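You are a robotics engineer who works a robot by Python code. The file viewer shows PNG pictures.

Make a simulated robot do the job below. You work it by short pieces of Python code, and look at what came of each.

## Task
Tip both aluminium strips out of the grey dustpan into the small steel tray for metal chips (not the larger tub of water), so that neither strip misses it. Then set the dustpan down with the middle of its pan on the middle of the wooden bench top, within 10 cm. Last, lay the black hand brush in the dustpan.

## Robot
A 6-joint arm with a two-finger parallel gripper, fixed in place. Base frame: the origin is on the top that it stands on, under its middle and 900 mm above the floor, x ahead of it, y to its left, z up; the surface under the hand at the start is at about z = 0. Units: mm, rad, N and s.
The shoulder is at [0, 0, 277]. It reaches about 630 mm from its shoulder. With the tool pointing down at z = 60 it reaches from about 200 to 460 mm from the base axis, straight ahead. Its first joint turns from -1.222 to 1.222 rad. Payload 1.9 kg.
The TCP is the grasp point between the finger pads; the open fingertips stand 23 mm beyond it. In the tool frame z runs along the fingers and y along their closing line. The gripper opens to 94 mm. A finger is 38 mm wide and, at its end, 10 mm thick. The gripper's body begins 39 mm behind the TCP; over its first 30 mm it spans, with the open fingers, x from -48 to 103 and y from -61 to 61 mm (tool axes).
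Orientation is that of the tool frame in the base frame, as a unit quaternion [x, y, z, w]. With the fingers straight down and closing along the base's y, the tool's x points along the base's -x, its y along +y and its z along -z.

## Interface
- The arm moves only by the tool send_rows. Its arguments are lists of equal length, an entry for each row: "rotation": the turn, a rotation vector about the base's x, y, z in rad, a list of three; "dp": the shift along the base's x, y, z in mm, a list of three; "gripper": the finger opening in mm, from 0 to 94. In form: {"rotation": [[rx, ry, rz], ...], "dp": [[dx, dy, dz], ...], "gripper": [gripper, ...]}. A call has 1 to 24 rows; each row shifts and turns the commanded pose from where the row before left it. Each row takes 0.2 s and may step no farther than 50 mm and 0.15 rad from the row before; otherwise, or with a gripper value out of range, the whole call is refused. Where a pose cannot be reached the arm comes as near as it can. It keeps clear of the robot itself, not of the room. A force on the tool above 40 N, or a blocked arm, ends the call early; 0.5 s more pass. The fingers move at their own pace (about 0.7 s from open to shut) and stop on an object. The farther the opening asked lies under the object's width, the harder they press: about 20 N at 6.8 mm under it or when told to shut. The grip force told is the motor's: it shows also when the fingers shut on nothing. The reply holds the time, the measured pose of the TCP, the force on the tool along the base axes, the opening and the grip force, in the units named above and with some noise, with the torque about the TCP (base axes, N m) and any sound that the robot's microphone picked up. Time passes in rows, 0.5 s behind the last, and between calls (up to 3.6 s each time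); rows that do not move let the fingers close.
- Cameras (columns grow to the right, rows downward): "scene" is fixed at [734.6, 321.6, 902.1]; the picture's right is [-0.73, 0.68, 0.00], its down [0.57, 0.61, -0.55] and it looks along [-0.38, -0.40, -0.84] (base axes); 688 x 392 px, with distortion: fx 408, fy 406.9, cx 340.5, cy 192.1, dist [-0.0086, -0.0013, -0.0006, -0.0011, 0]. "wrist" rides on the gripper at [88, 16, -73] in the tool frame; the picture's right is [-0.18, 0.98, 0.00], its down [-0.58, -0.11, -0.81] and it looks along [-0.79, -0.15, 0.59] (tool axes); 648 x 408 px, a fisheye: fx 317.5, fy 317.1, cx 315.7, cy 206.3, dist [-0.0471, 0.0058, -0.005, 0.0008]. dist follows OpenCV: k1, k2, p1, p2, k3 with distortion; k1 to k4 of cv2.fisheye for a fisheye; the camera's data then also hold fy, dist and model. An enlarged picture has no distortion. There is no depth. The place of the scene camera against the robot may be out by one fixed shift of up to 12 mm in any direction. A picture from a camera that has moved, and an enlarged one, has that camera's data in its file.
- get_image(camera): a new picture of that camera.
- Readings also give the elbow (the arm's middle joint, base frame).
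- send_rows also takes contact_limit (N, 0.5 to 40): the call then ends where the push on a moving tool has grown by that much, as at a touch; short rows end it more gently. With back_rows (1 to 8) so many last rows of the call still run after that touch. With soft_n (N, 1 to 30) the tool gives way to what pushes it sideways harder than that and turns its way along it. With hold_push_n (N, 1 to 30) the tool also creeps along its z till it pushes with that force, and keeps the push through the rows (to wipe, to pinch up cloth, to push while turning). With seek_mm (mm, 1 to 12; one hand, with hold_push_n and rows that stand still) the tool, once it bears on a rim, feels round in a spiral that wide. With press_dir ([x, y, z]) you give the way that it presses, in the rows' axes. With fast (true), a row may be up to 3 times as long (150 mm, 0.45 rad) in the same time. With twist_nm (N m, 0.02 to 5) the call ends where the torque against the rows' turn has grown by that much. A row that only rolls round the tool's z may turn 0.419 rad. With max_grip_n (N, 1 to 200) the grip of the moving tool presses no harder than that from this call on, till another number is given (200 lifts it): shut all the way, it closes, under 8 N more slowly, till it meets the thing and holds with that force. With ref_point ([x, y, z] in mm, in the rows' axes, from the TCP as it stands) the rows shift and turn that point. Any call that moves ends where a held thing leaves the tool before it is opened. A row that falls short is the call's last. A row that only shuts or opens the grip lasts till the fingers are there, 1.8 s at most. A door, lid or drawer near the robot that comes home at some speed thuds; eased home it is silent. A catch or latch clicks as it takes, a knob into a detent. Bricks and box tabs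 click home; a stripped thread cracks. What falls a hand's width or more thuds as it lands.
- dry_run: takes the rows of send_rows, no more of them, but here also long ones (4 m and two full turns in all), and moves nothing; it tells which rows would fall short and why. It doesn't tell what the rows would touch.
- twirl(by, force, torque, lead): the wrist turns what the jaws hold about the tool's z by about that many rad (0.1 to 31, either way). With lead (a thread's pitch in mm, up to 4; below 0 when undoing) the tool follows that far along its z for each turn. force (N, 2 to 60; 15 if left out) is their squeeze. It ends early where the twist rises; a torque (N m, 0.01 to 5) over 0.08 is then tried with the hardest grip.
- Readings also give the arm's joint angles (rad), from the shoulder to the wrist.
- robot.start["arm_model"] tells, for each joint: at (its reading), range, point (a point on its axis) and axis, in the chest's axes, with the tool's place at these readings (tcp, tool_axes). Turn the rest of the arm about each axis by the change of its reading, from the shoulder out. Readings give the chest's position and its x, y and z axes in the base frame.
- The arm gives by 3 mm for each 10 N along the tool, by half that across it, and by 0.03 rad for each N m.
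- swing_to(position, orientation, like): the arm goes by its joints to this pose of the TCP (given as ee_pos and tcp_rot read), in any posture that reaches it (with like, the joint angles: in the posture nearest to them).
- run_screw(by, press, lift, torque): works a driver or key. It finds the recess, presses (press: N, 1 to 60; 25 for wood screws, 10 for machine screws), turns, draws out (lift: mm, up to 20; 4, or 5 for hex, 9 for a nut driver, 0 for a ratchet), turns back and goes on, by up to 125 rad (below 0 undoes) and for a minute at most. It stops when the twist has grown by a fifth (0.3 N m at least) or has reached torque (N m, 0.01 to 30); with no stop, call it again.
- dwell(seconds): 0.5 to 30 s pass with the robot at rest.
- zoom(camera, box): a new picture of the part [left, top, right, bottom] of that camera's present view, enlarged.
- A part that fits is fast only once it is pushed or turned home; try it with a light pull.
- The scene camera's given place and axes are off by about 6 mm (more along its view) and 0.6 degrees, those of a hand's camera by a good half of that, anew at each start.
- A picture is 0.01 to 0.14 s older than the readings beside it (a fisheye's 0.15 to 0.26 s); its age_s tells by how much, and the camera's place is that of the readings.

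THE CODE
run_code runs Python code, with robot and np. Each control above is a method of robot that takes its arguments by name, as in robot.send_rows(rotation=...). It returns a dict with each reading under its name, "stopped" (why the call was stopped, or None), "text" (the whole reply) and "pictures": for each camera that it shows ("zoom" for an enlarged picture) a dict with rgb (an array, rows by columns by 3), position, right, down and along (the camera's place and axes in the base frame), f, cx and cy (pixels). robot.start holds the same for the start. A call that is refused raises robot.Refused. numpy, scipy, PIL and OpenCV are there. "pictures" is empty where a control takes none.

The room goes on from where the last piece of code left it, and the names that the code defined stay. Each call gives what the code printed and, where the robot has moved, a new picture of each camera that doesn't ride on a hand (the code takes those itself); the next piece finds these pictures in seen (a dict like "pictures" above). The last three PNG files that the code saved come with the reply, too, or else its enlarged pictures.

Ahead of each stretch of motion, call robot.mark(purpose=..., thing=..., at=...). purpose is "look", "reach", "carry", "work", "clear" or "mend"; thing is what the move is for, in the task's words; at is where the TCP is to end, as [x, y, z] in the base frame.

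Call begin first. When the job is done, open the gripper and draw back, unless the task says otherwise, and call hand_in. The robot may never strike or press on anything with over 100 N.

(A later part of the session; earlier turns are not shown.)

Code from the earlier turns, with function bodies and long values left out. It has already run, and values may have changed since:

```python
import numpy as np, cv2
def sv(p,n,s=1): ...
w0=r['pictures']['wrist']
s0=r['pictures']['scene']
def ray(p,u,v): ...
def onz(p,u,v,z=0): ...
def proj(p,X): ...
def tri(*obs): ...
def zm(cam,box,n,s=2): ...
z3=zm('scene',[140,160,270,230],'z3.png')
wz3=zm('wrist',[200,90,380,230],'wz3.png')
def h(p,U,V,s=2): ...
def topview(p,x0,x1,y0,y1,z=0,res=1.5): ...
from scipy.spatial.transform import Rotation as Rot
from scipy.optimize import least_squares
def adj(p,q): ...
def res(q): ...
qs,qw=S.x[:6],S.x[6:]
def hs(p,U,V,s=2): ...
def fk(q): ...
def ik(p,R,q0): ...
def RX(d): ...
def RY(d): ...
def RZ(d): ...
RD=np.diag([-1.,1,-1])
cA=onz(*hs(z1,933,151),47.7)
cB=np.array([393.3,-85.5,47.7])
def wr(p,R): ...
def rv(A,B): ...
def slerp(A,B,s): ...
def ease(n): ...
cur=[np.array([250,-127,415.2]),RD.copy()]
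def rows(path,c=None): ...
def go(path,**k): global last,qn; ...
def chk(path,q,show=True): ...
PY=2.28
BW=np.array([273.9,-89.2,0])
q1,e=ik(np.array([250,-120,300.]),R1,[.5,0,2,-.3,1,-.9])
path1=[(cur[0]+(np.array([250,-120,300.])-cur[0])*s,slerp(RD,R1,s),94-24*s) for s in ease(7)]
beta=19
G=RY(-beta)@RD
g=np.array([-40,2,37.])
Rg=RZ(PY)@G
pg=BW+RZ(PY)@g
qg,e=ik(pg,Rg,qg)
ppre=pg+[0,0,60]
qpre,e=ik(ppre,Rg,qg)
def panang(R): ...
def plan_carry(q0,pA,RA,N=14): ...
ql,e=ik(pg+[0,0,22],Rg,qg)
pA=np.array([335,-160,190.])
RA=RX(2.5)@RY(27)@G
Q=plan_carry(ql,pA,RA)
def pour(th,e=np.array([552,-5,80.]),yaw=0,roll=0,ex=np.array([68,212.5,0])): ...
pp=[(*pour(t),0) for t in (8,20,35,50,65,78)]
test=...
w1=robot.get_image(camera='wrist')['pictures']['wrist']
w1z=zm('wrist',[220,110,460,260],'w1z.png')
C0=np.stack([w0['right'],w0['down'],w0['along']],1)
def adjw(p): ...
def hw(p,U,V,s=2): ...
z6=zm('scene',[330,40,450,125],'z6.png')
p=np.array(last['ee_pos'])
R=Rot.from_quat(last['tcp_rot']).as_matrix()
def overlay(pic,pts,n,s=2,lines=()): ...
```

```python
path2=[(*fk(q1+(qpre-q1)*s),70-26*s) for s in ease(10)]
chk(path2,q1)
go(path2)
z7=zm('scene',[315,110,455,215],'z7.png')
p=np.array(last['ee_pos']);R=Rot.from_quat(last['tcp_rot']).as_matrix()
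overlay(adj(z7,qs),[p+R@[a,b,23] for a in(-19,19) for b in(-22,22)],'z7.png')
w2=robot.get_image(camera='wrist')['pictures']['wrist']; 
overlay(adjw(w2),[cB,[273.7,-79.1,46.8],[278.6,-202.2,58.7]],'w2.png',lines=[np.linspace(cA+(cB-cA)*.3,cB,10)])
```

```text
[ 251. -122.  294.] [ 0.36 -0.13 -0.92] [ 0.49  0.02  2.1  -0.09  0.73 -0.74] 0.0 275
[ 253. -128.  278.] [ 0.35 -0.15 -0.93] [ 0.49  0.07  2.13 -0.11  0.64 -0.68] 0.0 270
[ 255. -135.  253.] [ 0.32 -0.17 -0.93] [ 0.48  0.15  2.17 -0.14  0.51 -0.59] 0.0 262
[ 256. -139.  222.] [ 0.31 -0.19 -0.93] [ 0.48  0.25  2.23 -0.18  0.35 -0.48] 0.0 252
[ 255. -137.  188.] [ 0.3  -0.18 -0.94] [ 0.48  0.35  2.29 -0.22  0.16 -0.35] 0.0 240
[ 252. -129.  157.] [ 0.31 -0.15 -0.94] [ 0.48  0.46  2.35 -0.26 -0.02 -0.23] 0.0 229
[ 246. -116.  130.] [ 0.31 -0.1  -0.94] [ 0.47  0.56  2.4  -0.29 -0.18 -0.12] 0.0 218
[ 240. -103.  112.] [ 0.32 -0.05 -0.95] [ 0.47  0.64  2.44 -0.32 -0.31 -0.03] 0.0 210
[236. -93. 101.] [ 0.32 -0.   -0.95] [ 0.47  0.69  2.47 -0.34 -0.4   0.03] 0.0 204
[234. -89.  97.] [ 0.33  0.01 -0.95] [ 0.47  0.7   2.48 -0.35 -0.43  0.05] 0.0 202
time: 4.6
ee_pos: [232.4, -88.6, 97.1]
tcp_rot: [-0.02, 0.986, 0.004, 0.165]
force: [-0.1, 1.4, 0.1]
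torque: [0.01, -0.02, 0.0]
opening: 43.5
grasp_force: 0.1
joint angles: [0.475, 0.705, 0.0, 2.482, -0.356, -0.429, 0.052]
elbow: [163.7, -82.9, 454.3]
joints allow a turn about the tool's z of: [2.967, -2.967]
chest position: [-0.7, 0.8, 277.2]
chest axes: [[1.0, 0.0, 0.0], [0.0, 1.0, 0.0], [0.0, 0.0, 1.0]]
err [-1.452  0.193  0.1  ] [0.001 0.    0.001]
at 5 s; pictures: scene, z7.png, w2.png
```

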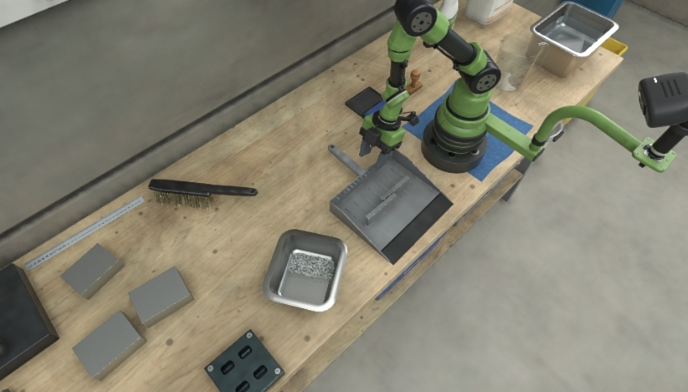

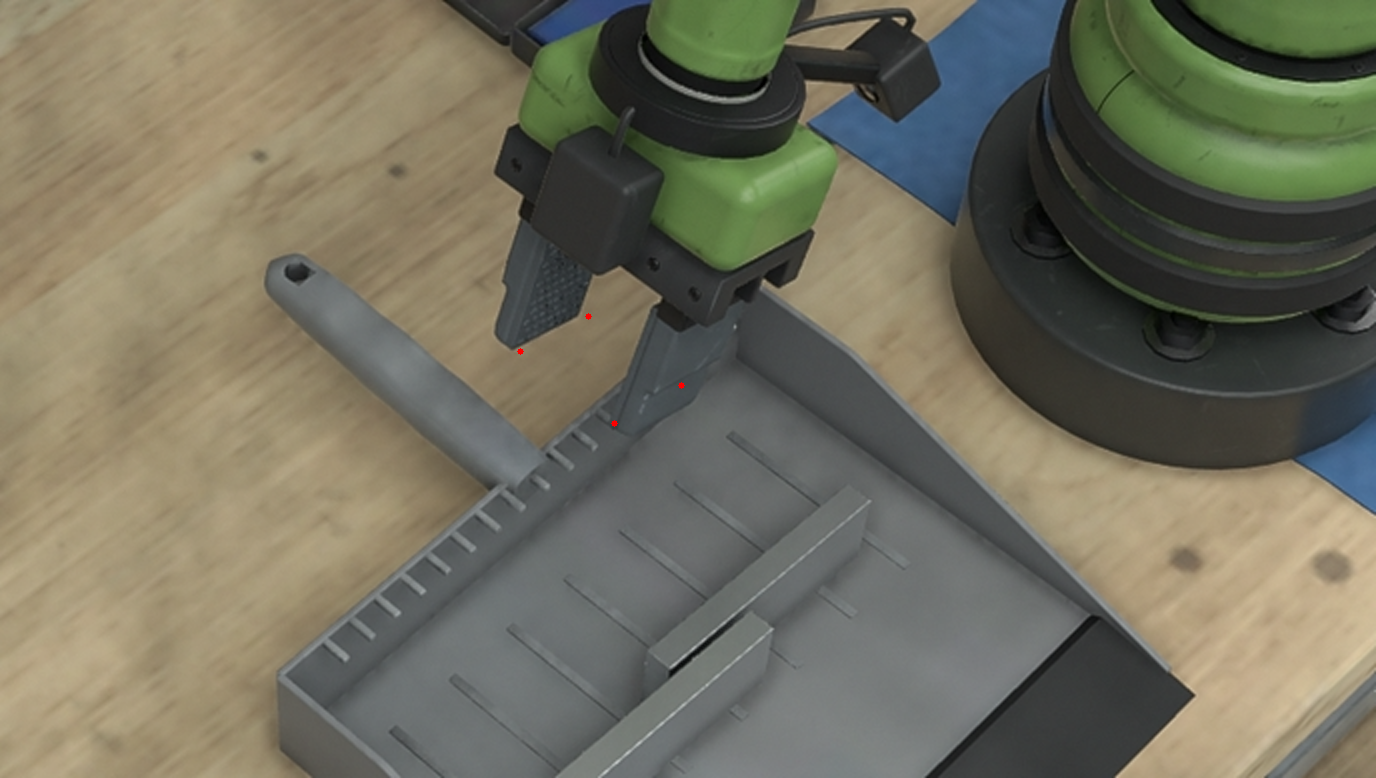

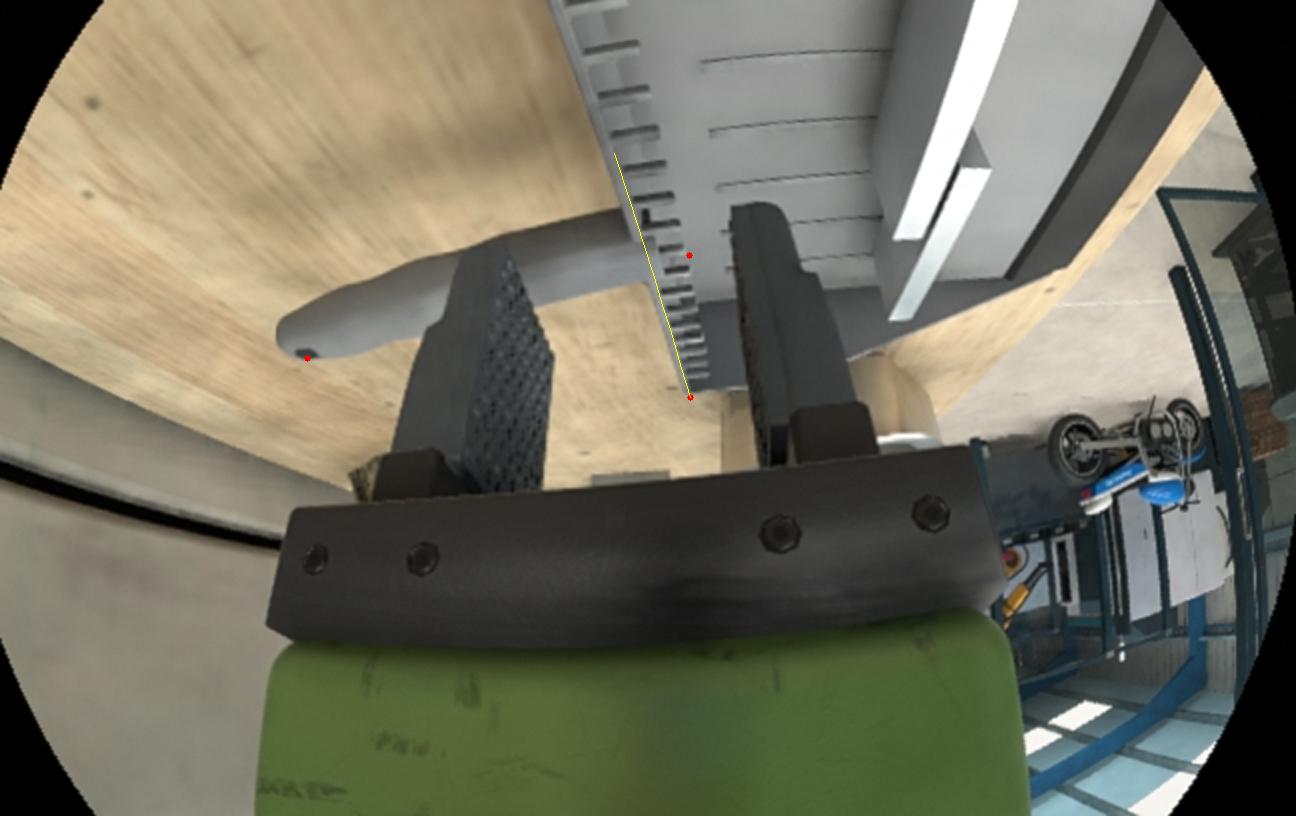

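```python
pg2=pg+[0,-2,0]
c0=cur[0].copy()
path=[(c0+(pg2-c0)*s,Rg,44) for s in ease(6)]+[(pg2,Rg,x) for x in (32,20,12,0,0)]
go(path)
z8=zm('scene',[315,120,470,270],'z8.png')
w3=robot.get_image(camera='wrist')['pictures']['wrist']; sv(w3,'w3.png',2)
```

```text
time: 7.5
ee_pos: [232.3, -91.3, 37.7]
tcp_rot: [-0.02, 0.986, 0.003, 0.165]
force: [-1.5, -0.7, 0.5]
mean force: [-0.1, 0.06, 0.88]
torque: [-0.03, -0.11, 0.01]
opening: 3.1
grasp_force: 19.8
joint angles: [0.48, 0.995, 0.0, 2.403, -0.14, -0.658, -0.068]
elbow: [203.0, -105.6, 396.2]
joints allow a turn about the tool's z of: [2.967, -2.793]
chest position: [-0.7, 0.8, 277.2]
chest axes: [[1.0, 0.0, 0.0], [0.0, 1.0, 0.0], [0.0, 0.0, 1.0]]
err [-1.552 -0.507  0.7  ] [-0.001 -0.     0.001]
at 8 s; pictures: scene, z8.png, w3.png
```

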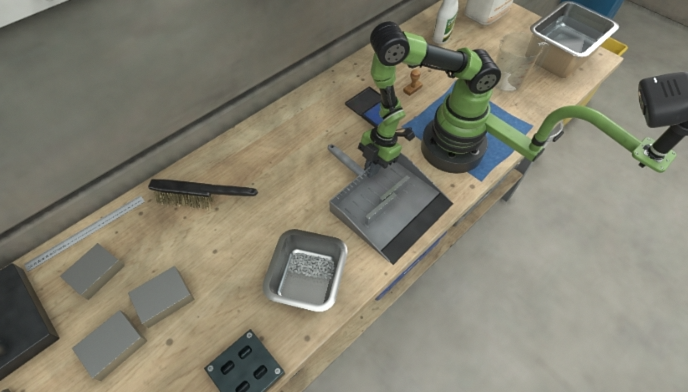

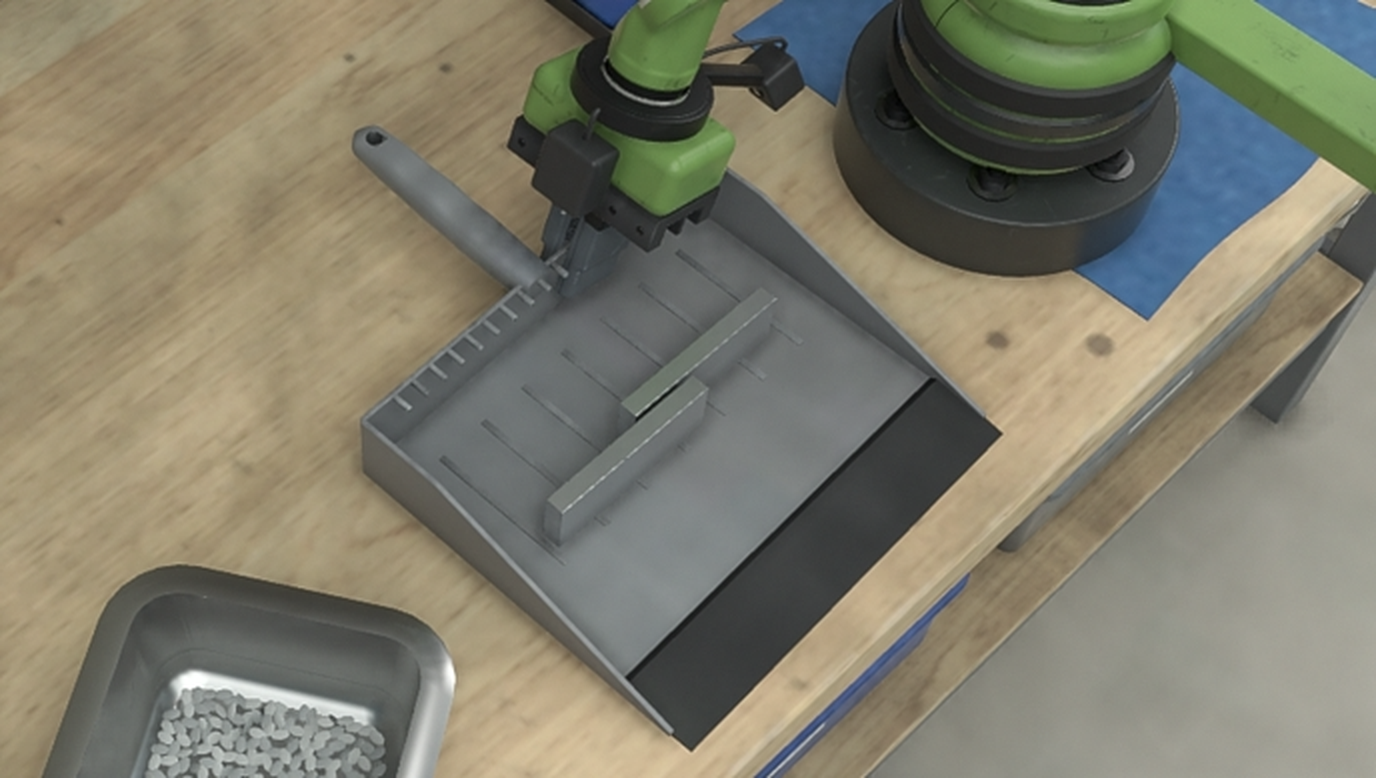

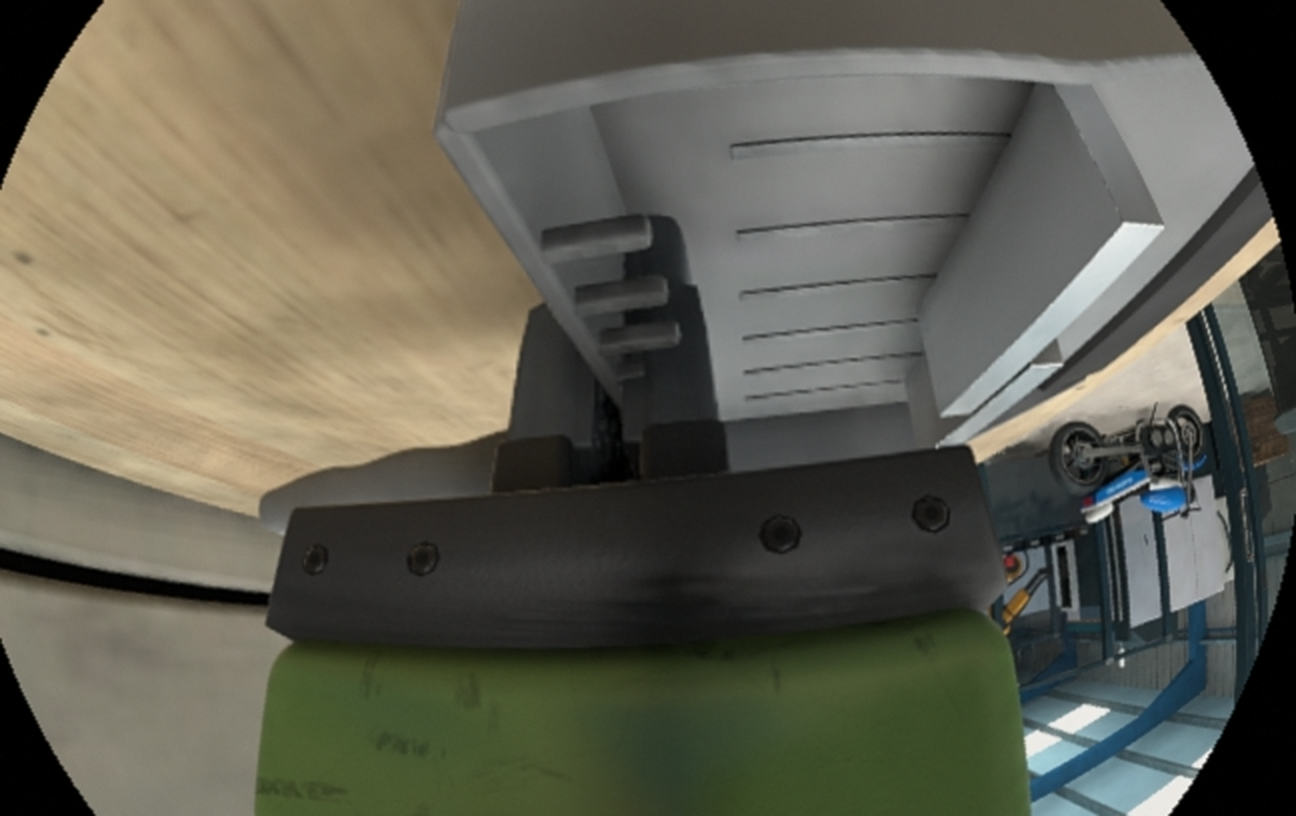

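```python
g=np.array([-40.5,0,37.])
robot.mark(purpose='carry',thing='grey dustpan',at=pour(8)[0].tolist())
c0=cur[0].copy(); pl=c0+[5,0,42]; Rl=RX(1.5)@Rg
go([(c0+(pl-c0)*s,slerp(Rg,Rl,s),0) for s in ease(6)])
z9=zm('scene',[300,105,470,275],'z9.png')
PANL=np.array([[-120,212.5,0],[120,212.5,0],[120,200,4],[120,48,47.7],[120,-1,47.7],[-120,-1,47.7],[-120,48,47.7],[-120,200,4],[-120,212.5,0]])
def panpts(X,c=None):
    p,R=c or cur; return p+(np.atleast_2d(X)-g)@(R@G.T).T
overlay(adj(z9,qs),panpts([0,-113,58.7]),'z9.png',lines=[panpts(PANL)])
w4=robot.get_image(camera='wrist')['pictures']['wrist']; sv(w4,'w4.png',2)
```

```text
time: 9.9
ee_pos: [236.3, -92.6, 79.3]
tcp_rot: [-0.018, 0.986, 0.016, 0.164]
force: [0.5, 0.6, -4.9]
torque: [-0.4, 0.17, 0.05]
opening: 3.1
grasp_force: 20.0
joint angles: [0.49, 0.792, 0.0, 2.431, -0.375, -0.464, 0.077]
elbow: [176.4, -92.9, 440.7]
joints allow a turn about the tool's z of: [2.793, -2.967]
chest position: [-0.7, 0.8, 277.2]
chest axes: [[1.0, 0.0, 0.0], [0.0, 1.0, 0.0], [0.0, 0.0, 1.0]]
err [-2.552 -1.807  0.3  ] [-0.001  0.002  0.001]
at 10 s; pictures: scene, z9.png, w4.png
```

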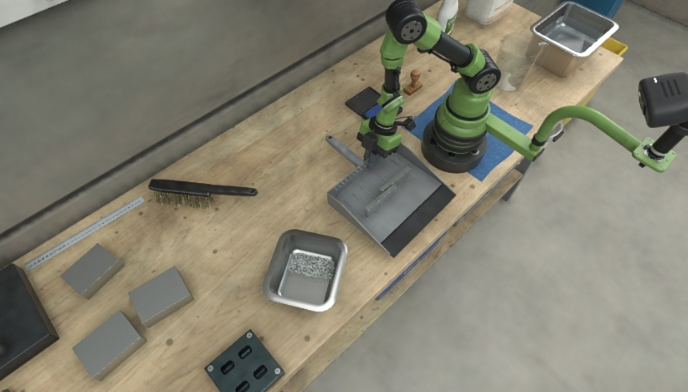

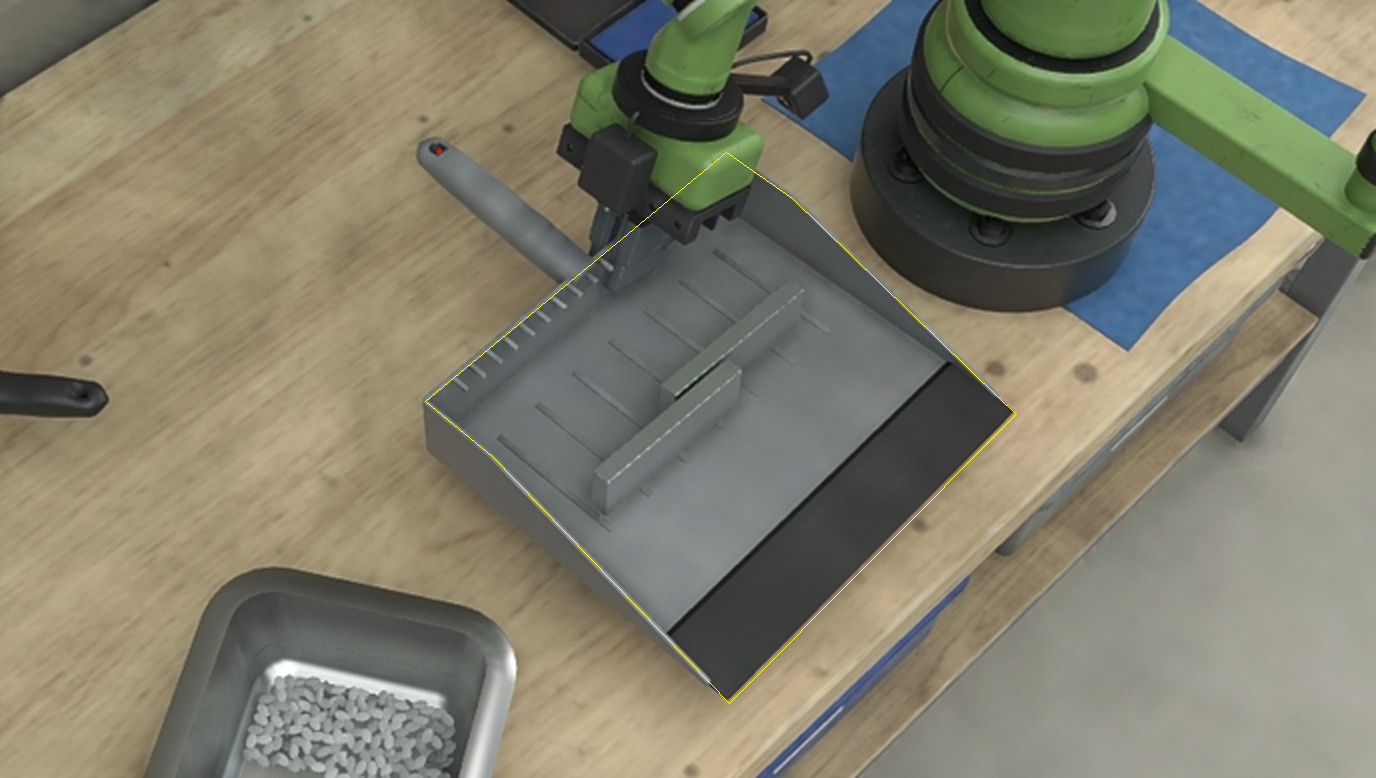

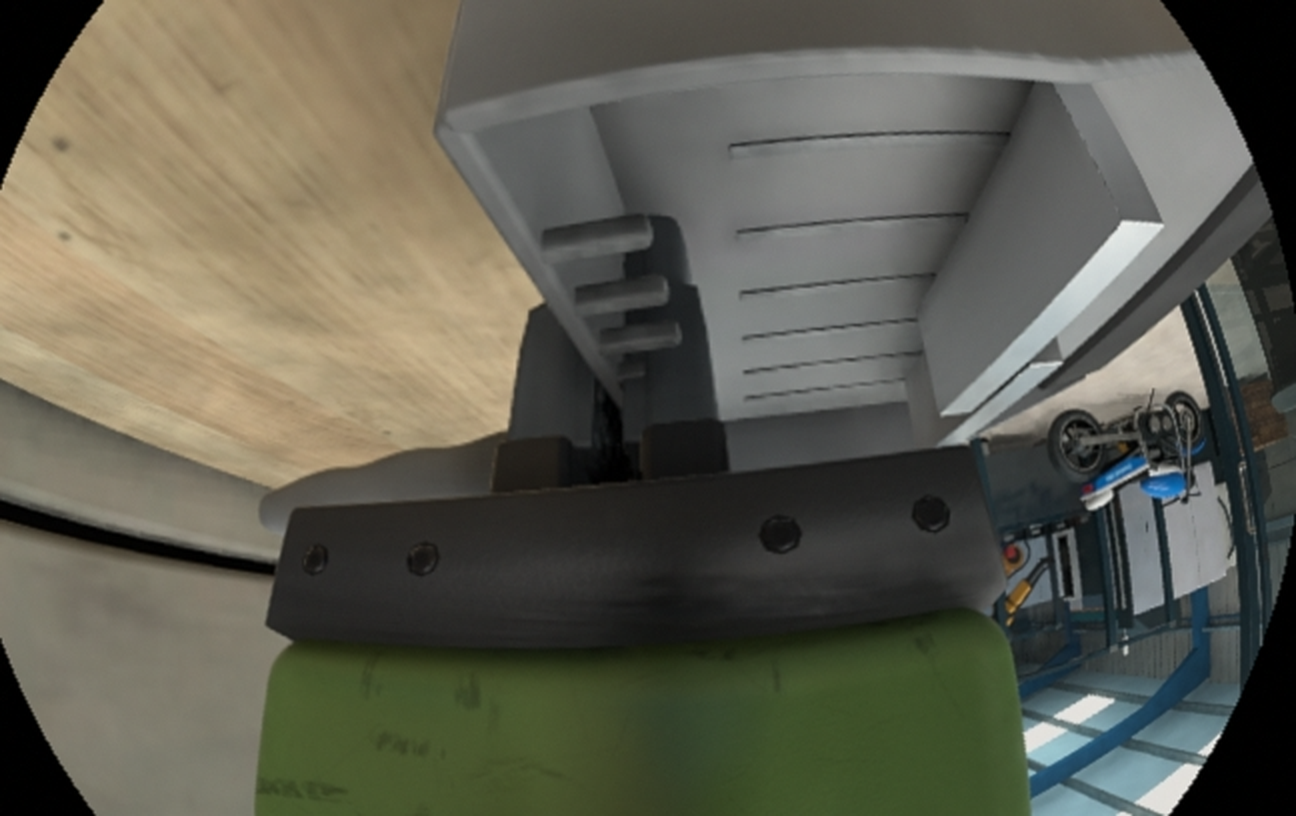

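```python
TC=np.array([554.7,15.6,0]); TR=RZ(34)
def traydist(X):
    L=(X-TC)@TR; d=np.abs(L[:,:2])-[88-30,81-30]
    dh=np.linalg.norm(np.maximum(d,0),axis=1)+np.minimum(d.max(1),0)-30; dv=X[:,2]-66
    return np.where((dh>0)&(dv>0),np.hypot(dh,dv),np.maximum(dh,dv))
EDGE=np.array([[x,y,0] for x in (120,80,40,0) for y in np.linspace(0,212.5,9)])
def plan_carry(q0,pA,RA,N=12):
    qA,e=ik(pA,RA,[.45,.8,1.2,-.6,1.5,-1.])
    Q0=np.array([q0+(qA-q0)*s for s in np.linspace(0,1,N+1)])
    def f(x):
        Q=np.vstack([q0,x.reshape(-1,6),qA]);r=[];Ps=[];As=[]
        for i,q in enumerate(Q):
            p,R=fk(q);a=panang(R);s=i/N;Ps.append(p);As.append(a)
            r+=[(a[1]-1.2)*1.5,a[0]*.12,max(0,25-traydist(panpts(EDGE,(p,R))).min())*.6]
        r+=list((np.diff(Q,2,axis=0)*60).ravel())+list((np.diff(Q,1,axis=0)*10).ravel())+list((np.diff(Ps,2,axis=0)*.5).ravel())+list((np.diff(Ps,1,axis=0)*.1).ravel())+list((np.diff(As,2,axis=0)*1.2).ravel())
        return r
    x=least_squares(f,Q0[1:-1].ravel(),max_nfev=25).x
    return np.vstack([q0,x.reshape(-1,6),qA])
ql,e=ik(cur[0],cur[1],qn)
pA=np.array([345,-160,190.]);RA=RZ(-4)@RX(1.2)@RY(27)@G
Q=plan_carry(ql,pA,RA)
from scipy.interpolate import CubicSpline
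cs=CubicSpline(np.linspace(0,1,len(Q)),Q)
pathA=[(*fk(cs(s)),0) for s in ease(16)]
for (p,R,_),s in zip(pathA,ease(16)):
    print(p.round(),panang(R).round(1),cs(s).round(2),traydist(panpts(EDGE,(p,R))).min().round())
print(robot.dry_run(**rows(pathA))['text'])
```

```text
[239. -91.  80.] [1.9 1.2 0.6] [ 0.48  0.79  2.43 -0.36 -0.45  0.07] 53.0
[238. -90.  81.] [0.7 0.5 2.5] [ 0.45  0.77  2.42 -0.33 -0.38  0.06] 53.0
[238. -89.  84.] [-1.2 -0.5  5.4] [ 0.41  0.75  2.4  -0.28 -0.28  0.02] 53.0
[238. -87.  90.] [-3.5 -1.4  9. ] [ 0.37  0.72  2.37 -0.21 -0.14 -0.03] 51.0
[239. -86.  98.] [-5.7 -1.8 12.7] [ 0.34  0.69  2.31 -0.15  0.03 -0.11] 48.0
[244. -86. 110.] [-7.1 -1.2 16. ] [ 0.33  0.65  2.24 -0.11  0.22 -0.21] 45.0
[252. -89. 126.] [-7.1 -0.  18.4] [ 0.34  0.62  2.15 -0.1   0.42 -0.33] 40.0
[263. -96. 143.] [-5.9  1.  20.1] [ 0.36  0.6   2.04 -0.13  0.6  -0.43] 34.0
[ 277. -106.  160.] [-4.2  1.5 21.3] [ 0.37  0.6   1.92 -0.18  0.78 -0.52] 27.0
[ 291. -117.  174.] [-2.9  1.6 22.4] [ 0.39  0.62  1.78 -0.24  0.95 -0.59] 24.0
[ 306. -129.  183.] [-2.4  1.6 23.6] [ 0.4   0.67  1.63 -0.3   1.09 -0.65] 24.0
[ 320. -139.  188.] [-2.6  1.5 24.8] [ 0.41  0.72  1.48 -0.35  1.22 -0.69] 25.0
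[ 331. -148.  189.] [-3.1  1.4 25.8] [ 0.41  0.78  1.36 -0.39  1.33 -0.72] 24.0
[ 339. -155.  190.] [-3.5  1.3 26.5] [ 0.42  0.83  1.26 -0.43  1.4  -0.75] 23.0
[ 343. -159.  190.] [-3.9  1.2 26.9] [ 0.42  0.86  1.2  -0.45  1.45 -0.76] 21.0
[ 345. -160.  190.] [-4.   1.2 27. ] [ 0.42  0.87  1.18 -0.45  1.47 -0.77] 21.0
every row is in reach
at 10 s; pictures: scene
```

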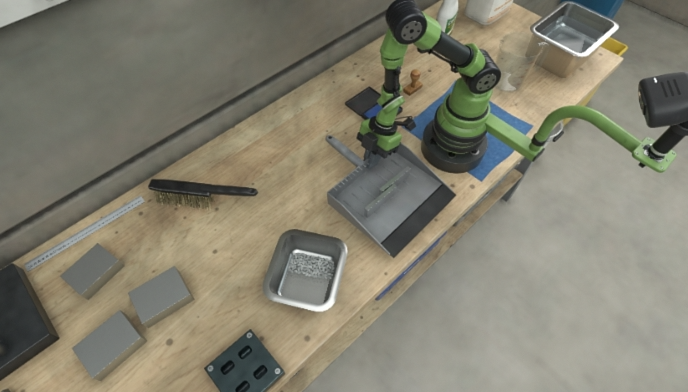

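```python
pathA=[(*fk(cs(s)),0) for s in ease(18)]
go(pathA)
def shot(box,n='za.png'):
    global za,wa
    za=robot.zoom(camera='scene',box=box)['pictures']['zoom']
    overlay(adj(za,qs),panpts([0,-113,58.7]),n,lines=[panpts(PANL)])
    wa=robot.get_image(camera='wrist')['pictures']['wrist']; sv(wa,'wa.png',2)
shot([220,90,430,290])
```

```text
time: 14.1
ee_pos: [343.8, -161.7, 189.7]
tcp_rot: [0.034, 0.997, 0.013, -0.069]
force: [0.4, 0.4, -4.4]
torque: [-0.36, 0.24, 0.02]
opening: 3.1
grasp_force: 19.6
joint angles: [0.426, 0.86, 0.0, 1.187, -0.45, 1.461, -0.768]
elbow: [192.0, -84.7, 426.0]
joints allow a turn about the tool's z of: [3.665, -2.094]
chest position: [-0.7, 0.8, 277.2]
chest axes: [[1.0, 0.0, 0.0], [0.0, 1.0, 0.0], [0.0, 0.0, 1.0]]
err [-1.2 -1.7 -0.3] [ 0.    -0.001  0.   ]
at 14 s; pictures: scene, za.png, wa.png
```

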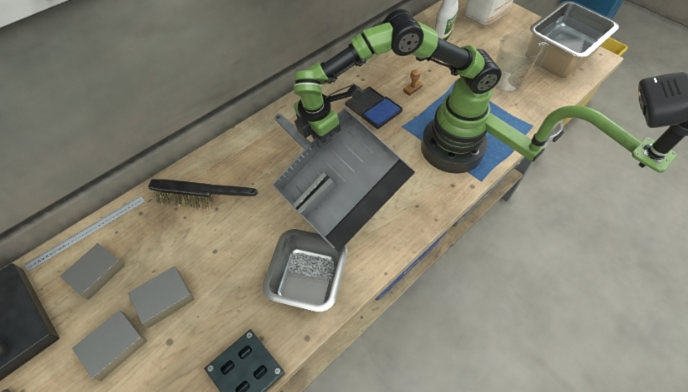

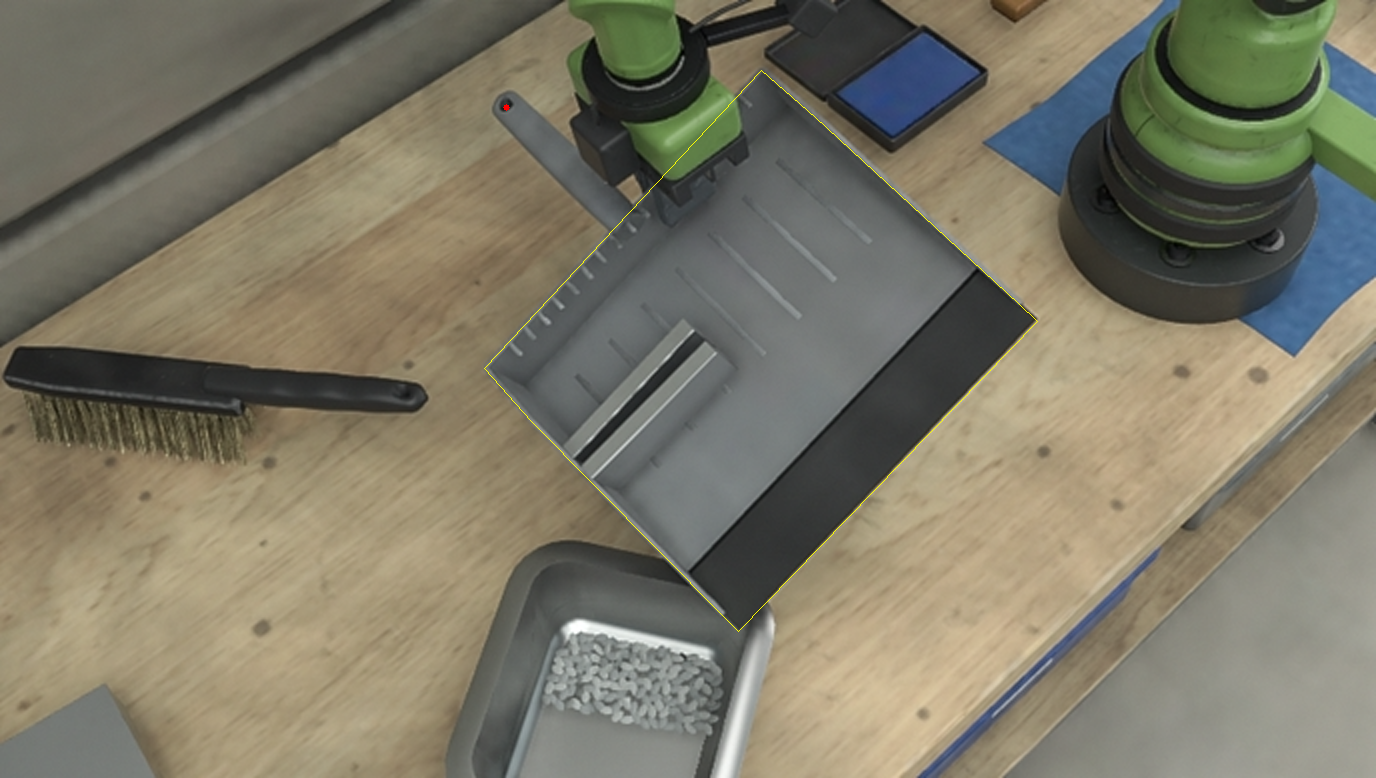

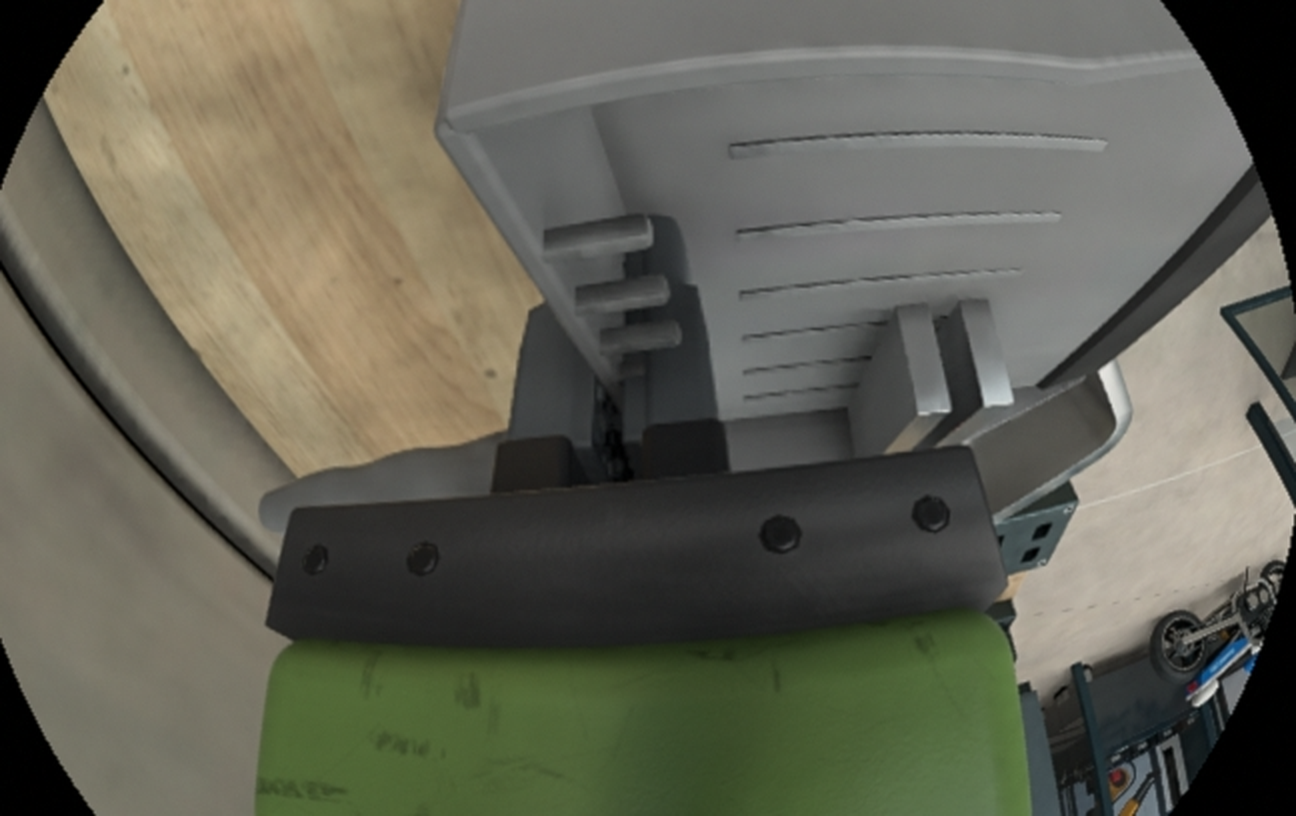

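```python
EX=np.array([67,212.5,0]); E1=np.array([551,-7,77.]); YAW=-7
def pour(th,e=E1,yaw=YAW,roll=1.5,ex=EX):
    Rp=RZ(yaw)@RX(-th)@RY(roll); return e+Rp@(g-ex),Rp@G
CO=np.array([120,212.5,0]); k0=panpts(CO)[0]; k1=panpts(CO,pour(9))[0]
pathB=[(*pour(-1.2+10.2*s**1.5,k0+(k1-k0)*s+[0,0,8*np.sin(np.pi*s)],-4+(YAW+4)*s,27-25.5*s,CO),0) for s in ease(12)]
chk(pathB,qn);print([traydist(panpts(EDGE,(p,R))).min().round() for p,R,_ in pathB])
d=robot.dry_run(**rows(pathB+[(*pour(t),0) for t in (20,35,50,65,78)]))['text'];print(d)
if 'every row is in reach' in d:
    robot.mark(purpose='carry',thing='grey dustpan',at=pathB[-1][0].tolist())
    go(pathB); shot([200,120,410,320])
```

```text
[ 346. -161.  189.] [-0.13  0.03 -0.99] [ 0.42  0.87  1.18 -0.45  1.46 -0.76] 0.0 411
[ 349. -163.  188.] [-0.11  0.03 -0.99] [ 0.43  0.87  1.18 -0.43  1.42 -0.75] 0.0 411
[ 354. -166.  185.] [-0.07  0.02 -1.  ] [ 0.43  0.87  1.18 -0.41  1.37 -0.74] 0.0 410
[ 361. -170.  182.] [-0.03  0.   -1.  ] [ 0.43  0.87  1.19 -0.38  1.3  -0.71] 0.0 410
[ 369. -174.  179.] [ 0.02 -0.02 -1.  ] [ 0.44  0.88  1.19 -0.35  1.22 -0.68] 0.0 409
[ 379. -178.  174.] [ 0.08 -0.05 -1.  ] [ 0.44  0.89  1.2  -0.32  1.12 -0.64] 0.0 408
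[ 389. -183.  169.] [ 0.13 -0.08 -0.99] [ 0.43  0.91  1.21 -0.3   1.02 -0.59] 0.0 408
[ 399. -187.  163.] [ 0.18 -0.11 -0.98] [ 0.43  0.92  1.21 -0.28  0.93 -0.55] 0.0 408
[ 407. -191.  158.] [ 0.22 -0.14 -0.96] [ 0.42  0.94  1.2  -0.28  0.85 -0.51] 0.0 408
[ 414. -194.  153.] [ 0.25 -0.17 -0.95] [ 0.42  0.96  1.2  -0.28  0.79 -0.48] 0.0 409
[ 419. -196.  150.] [ 0.27 -0.18 -0.94] [ 0.42  0.98  1.19 -0.28  0.75 -0.45] 0.0 409
[ 420. -196.  150.] [ 0.28 -0.18 -0.94] [ 0.42  0.98  1.19 -0.29  0.74 -0.44] 0.0 410
[np.float64(21.0), np.float64(22.0), np.float64(23.0), np.float64(25.0), np.float64(25.0), np.float64(24.0), np.float64(22.0), np.float64(19.0), np.float64(15.0), np.float64(12.0), np.float64(10.0), np.float64(10.0)]
every row is in reach
time: 17.0
ee_pos: [418.7, -196.9, 149.4]
tcp_rot: [0.05, 0.985, -0.086, 0.145]
force: [0.5, 0.4, -4.5]
torque: [-0.31, 0.38, -0.02]
opening: 3.1
grasp_force: 20.3
joint angles: [0.419, 0.979, 0.0, 1.189, -0.283, 0.747, -0.449]
elbow: [208.7, -94.8, 400.7]
joints allow a turn about the tool's z of: [3.316, -2.443]
chest position: [-0.7, 0.8, 277.2]
chest axes: [[1.0, 0.0, -0.0001], [0.0, 1.0, 0.0], [0.0001, 0.0, 1.0]]
err [-1.78  -0.739 -0.154] [ 0.002  0.003 -0.003]
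at 17 s; pictures: scene, za.png, wa.png
```

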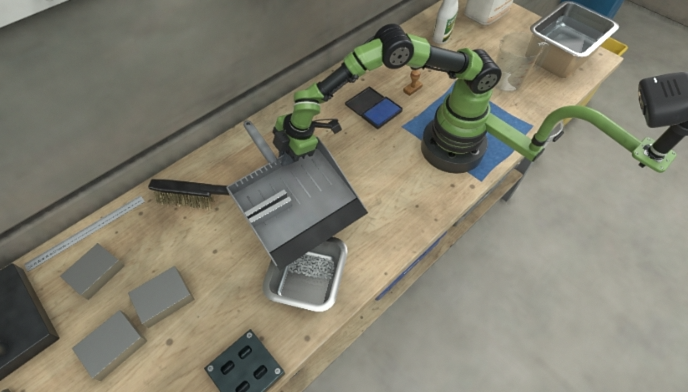

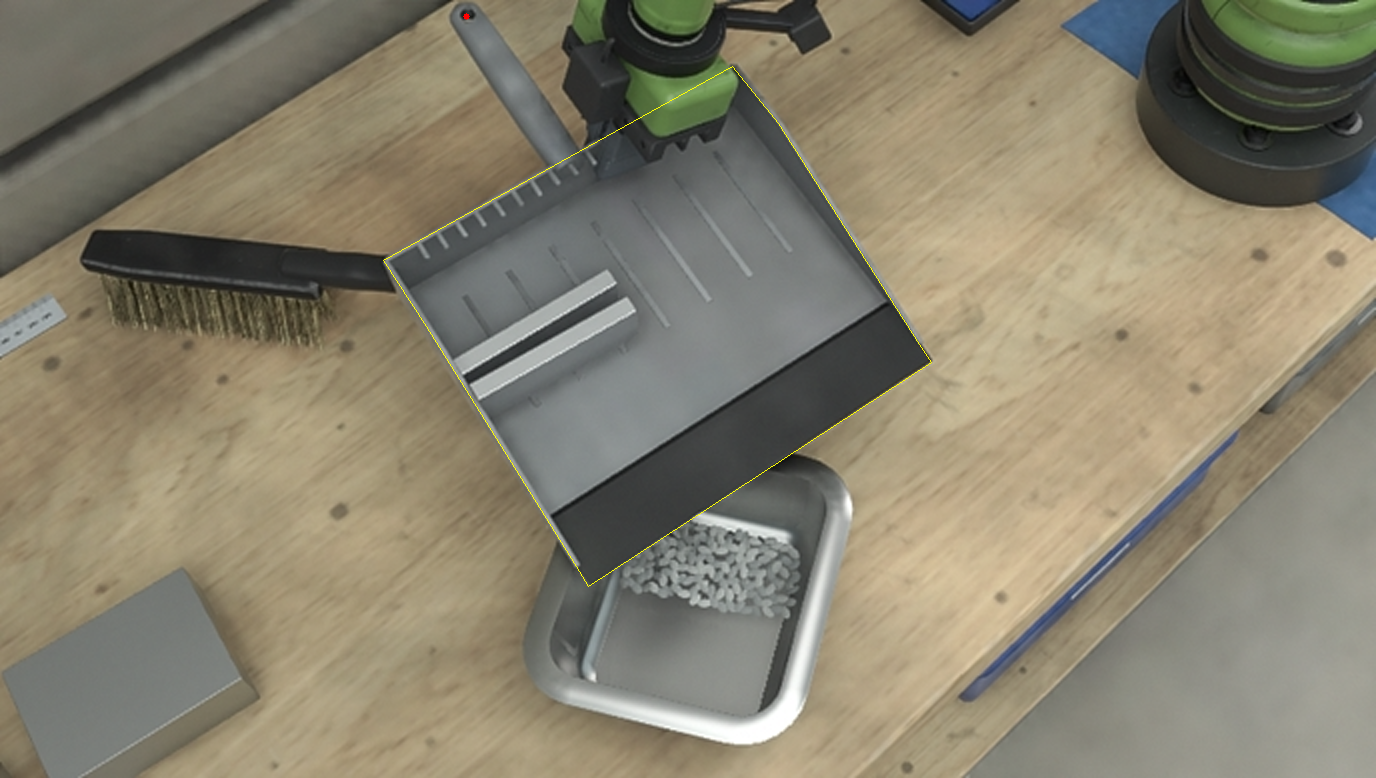

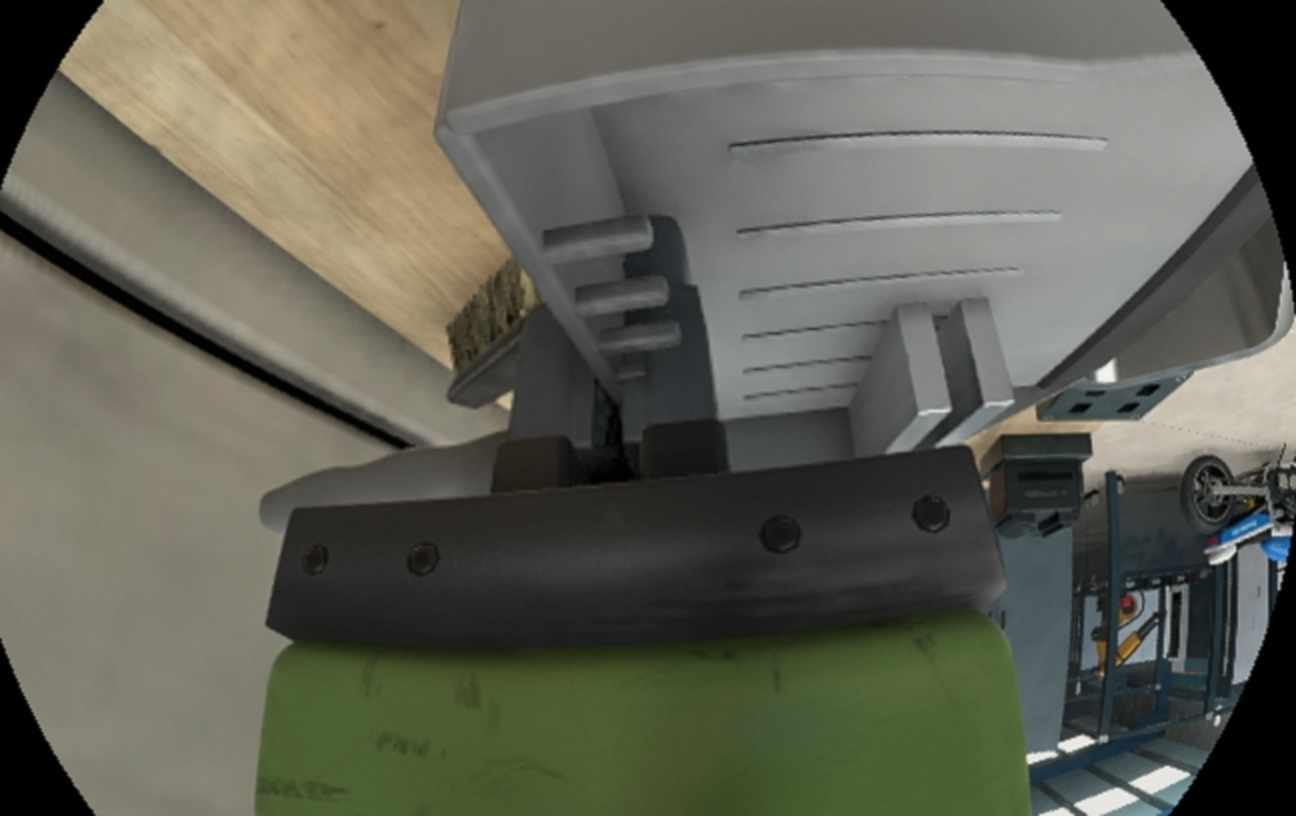

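```python
pathC=[(*pour(9+31*s,roll=1.5-0.7*s),0) for s in ease(16)]
robot.mark(purpose='work',thing='aluminium strips into the small steel tray',at=pathC[-1][0].tolist())
go(pathC); shot([190,100,410,325])
```

```text
time: 20.6
ee_pos: [426.7, -131.6, 242.7]
tcp_rot: [0.003, 0.93, -0.345, 0.128]
force: [-0.8, -1.3, -2.6]
torque: [-0.09, 0.12, 0.01]
opening: 3.1
grasp_force: 20.0
joint angles: [0.063, 0.785, 0.0, 1.292, -1.19, 1.093, 0.159]
elbow: [200.0, -13.3, 442.1]
joints allow a turn about the tool's z of: [2.793, -3.142]
chest position: [-0.7, 0.8, 277.2]
chest axes: [[1.0, 0.0, 0.0], [0.0, 1.0, 0.0], [0.0, 0.0, 1.0]]
err [-1.302 -0.627 -0.383] [ 0.003 -0.001 -0.   ]
at 21 s; pictures: scene, za.png, wa.png
```

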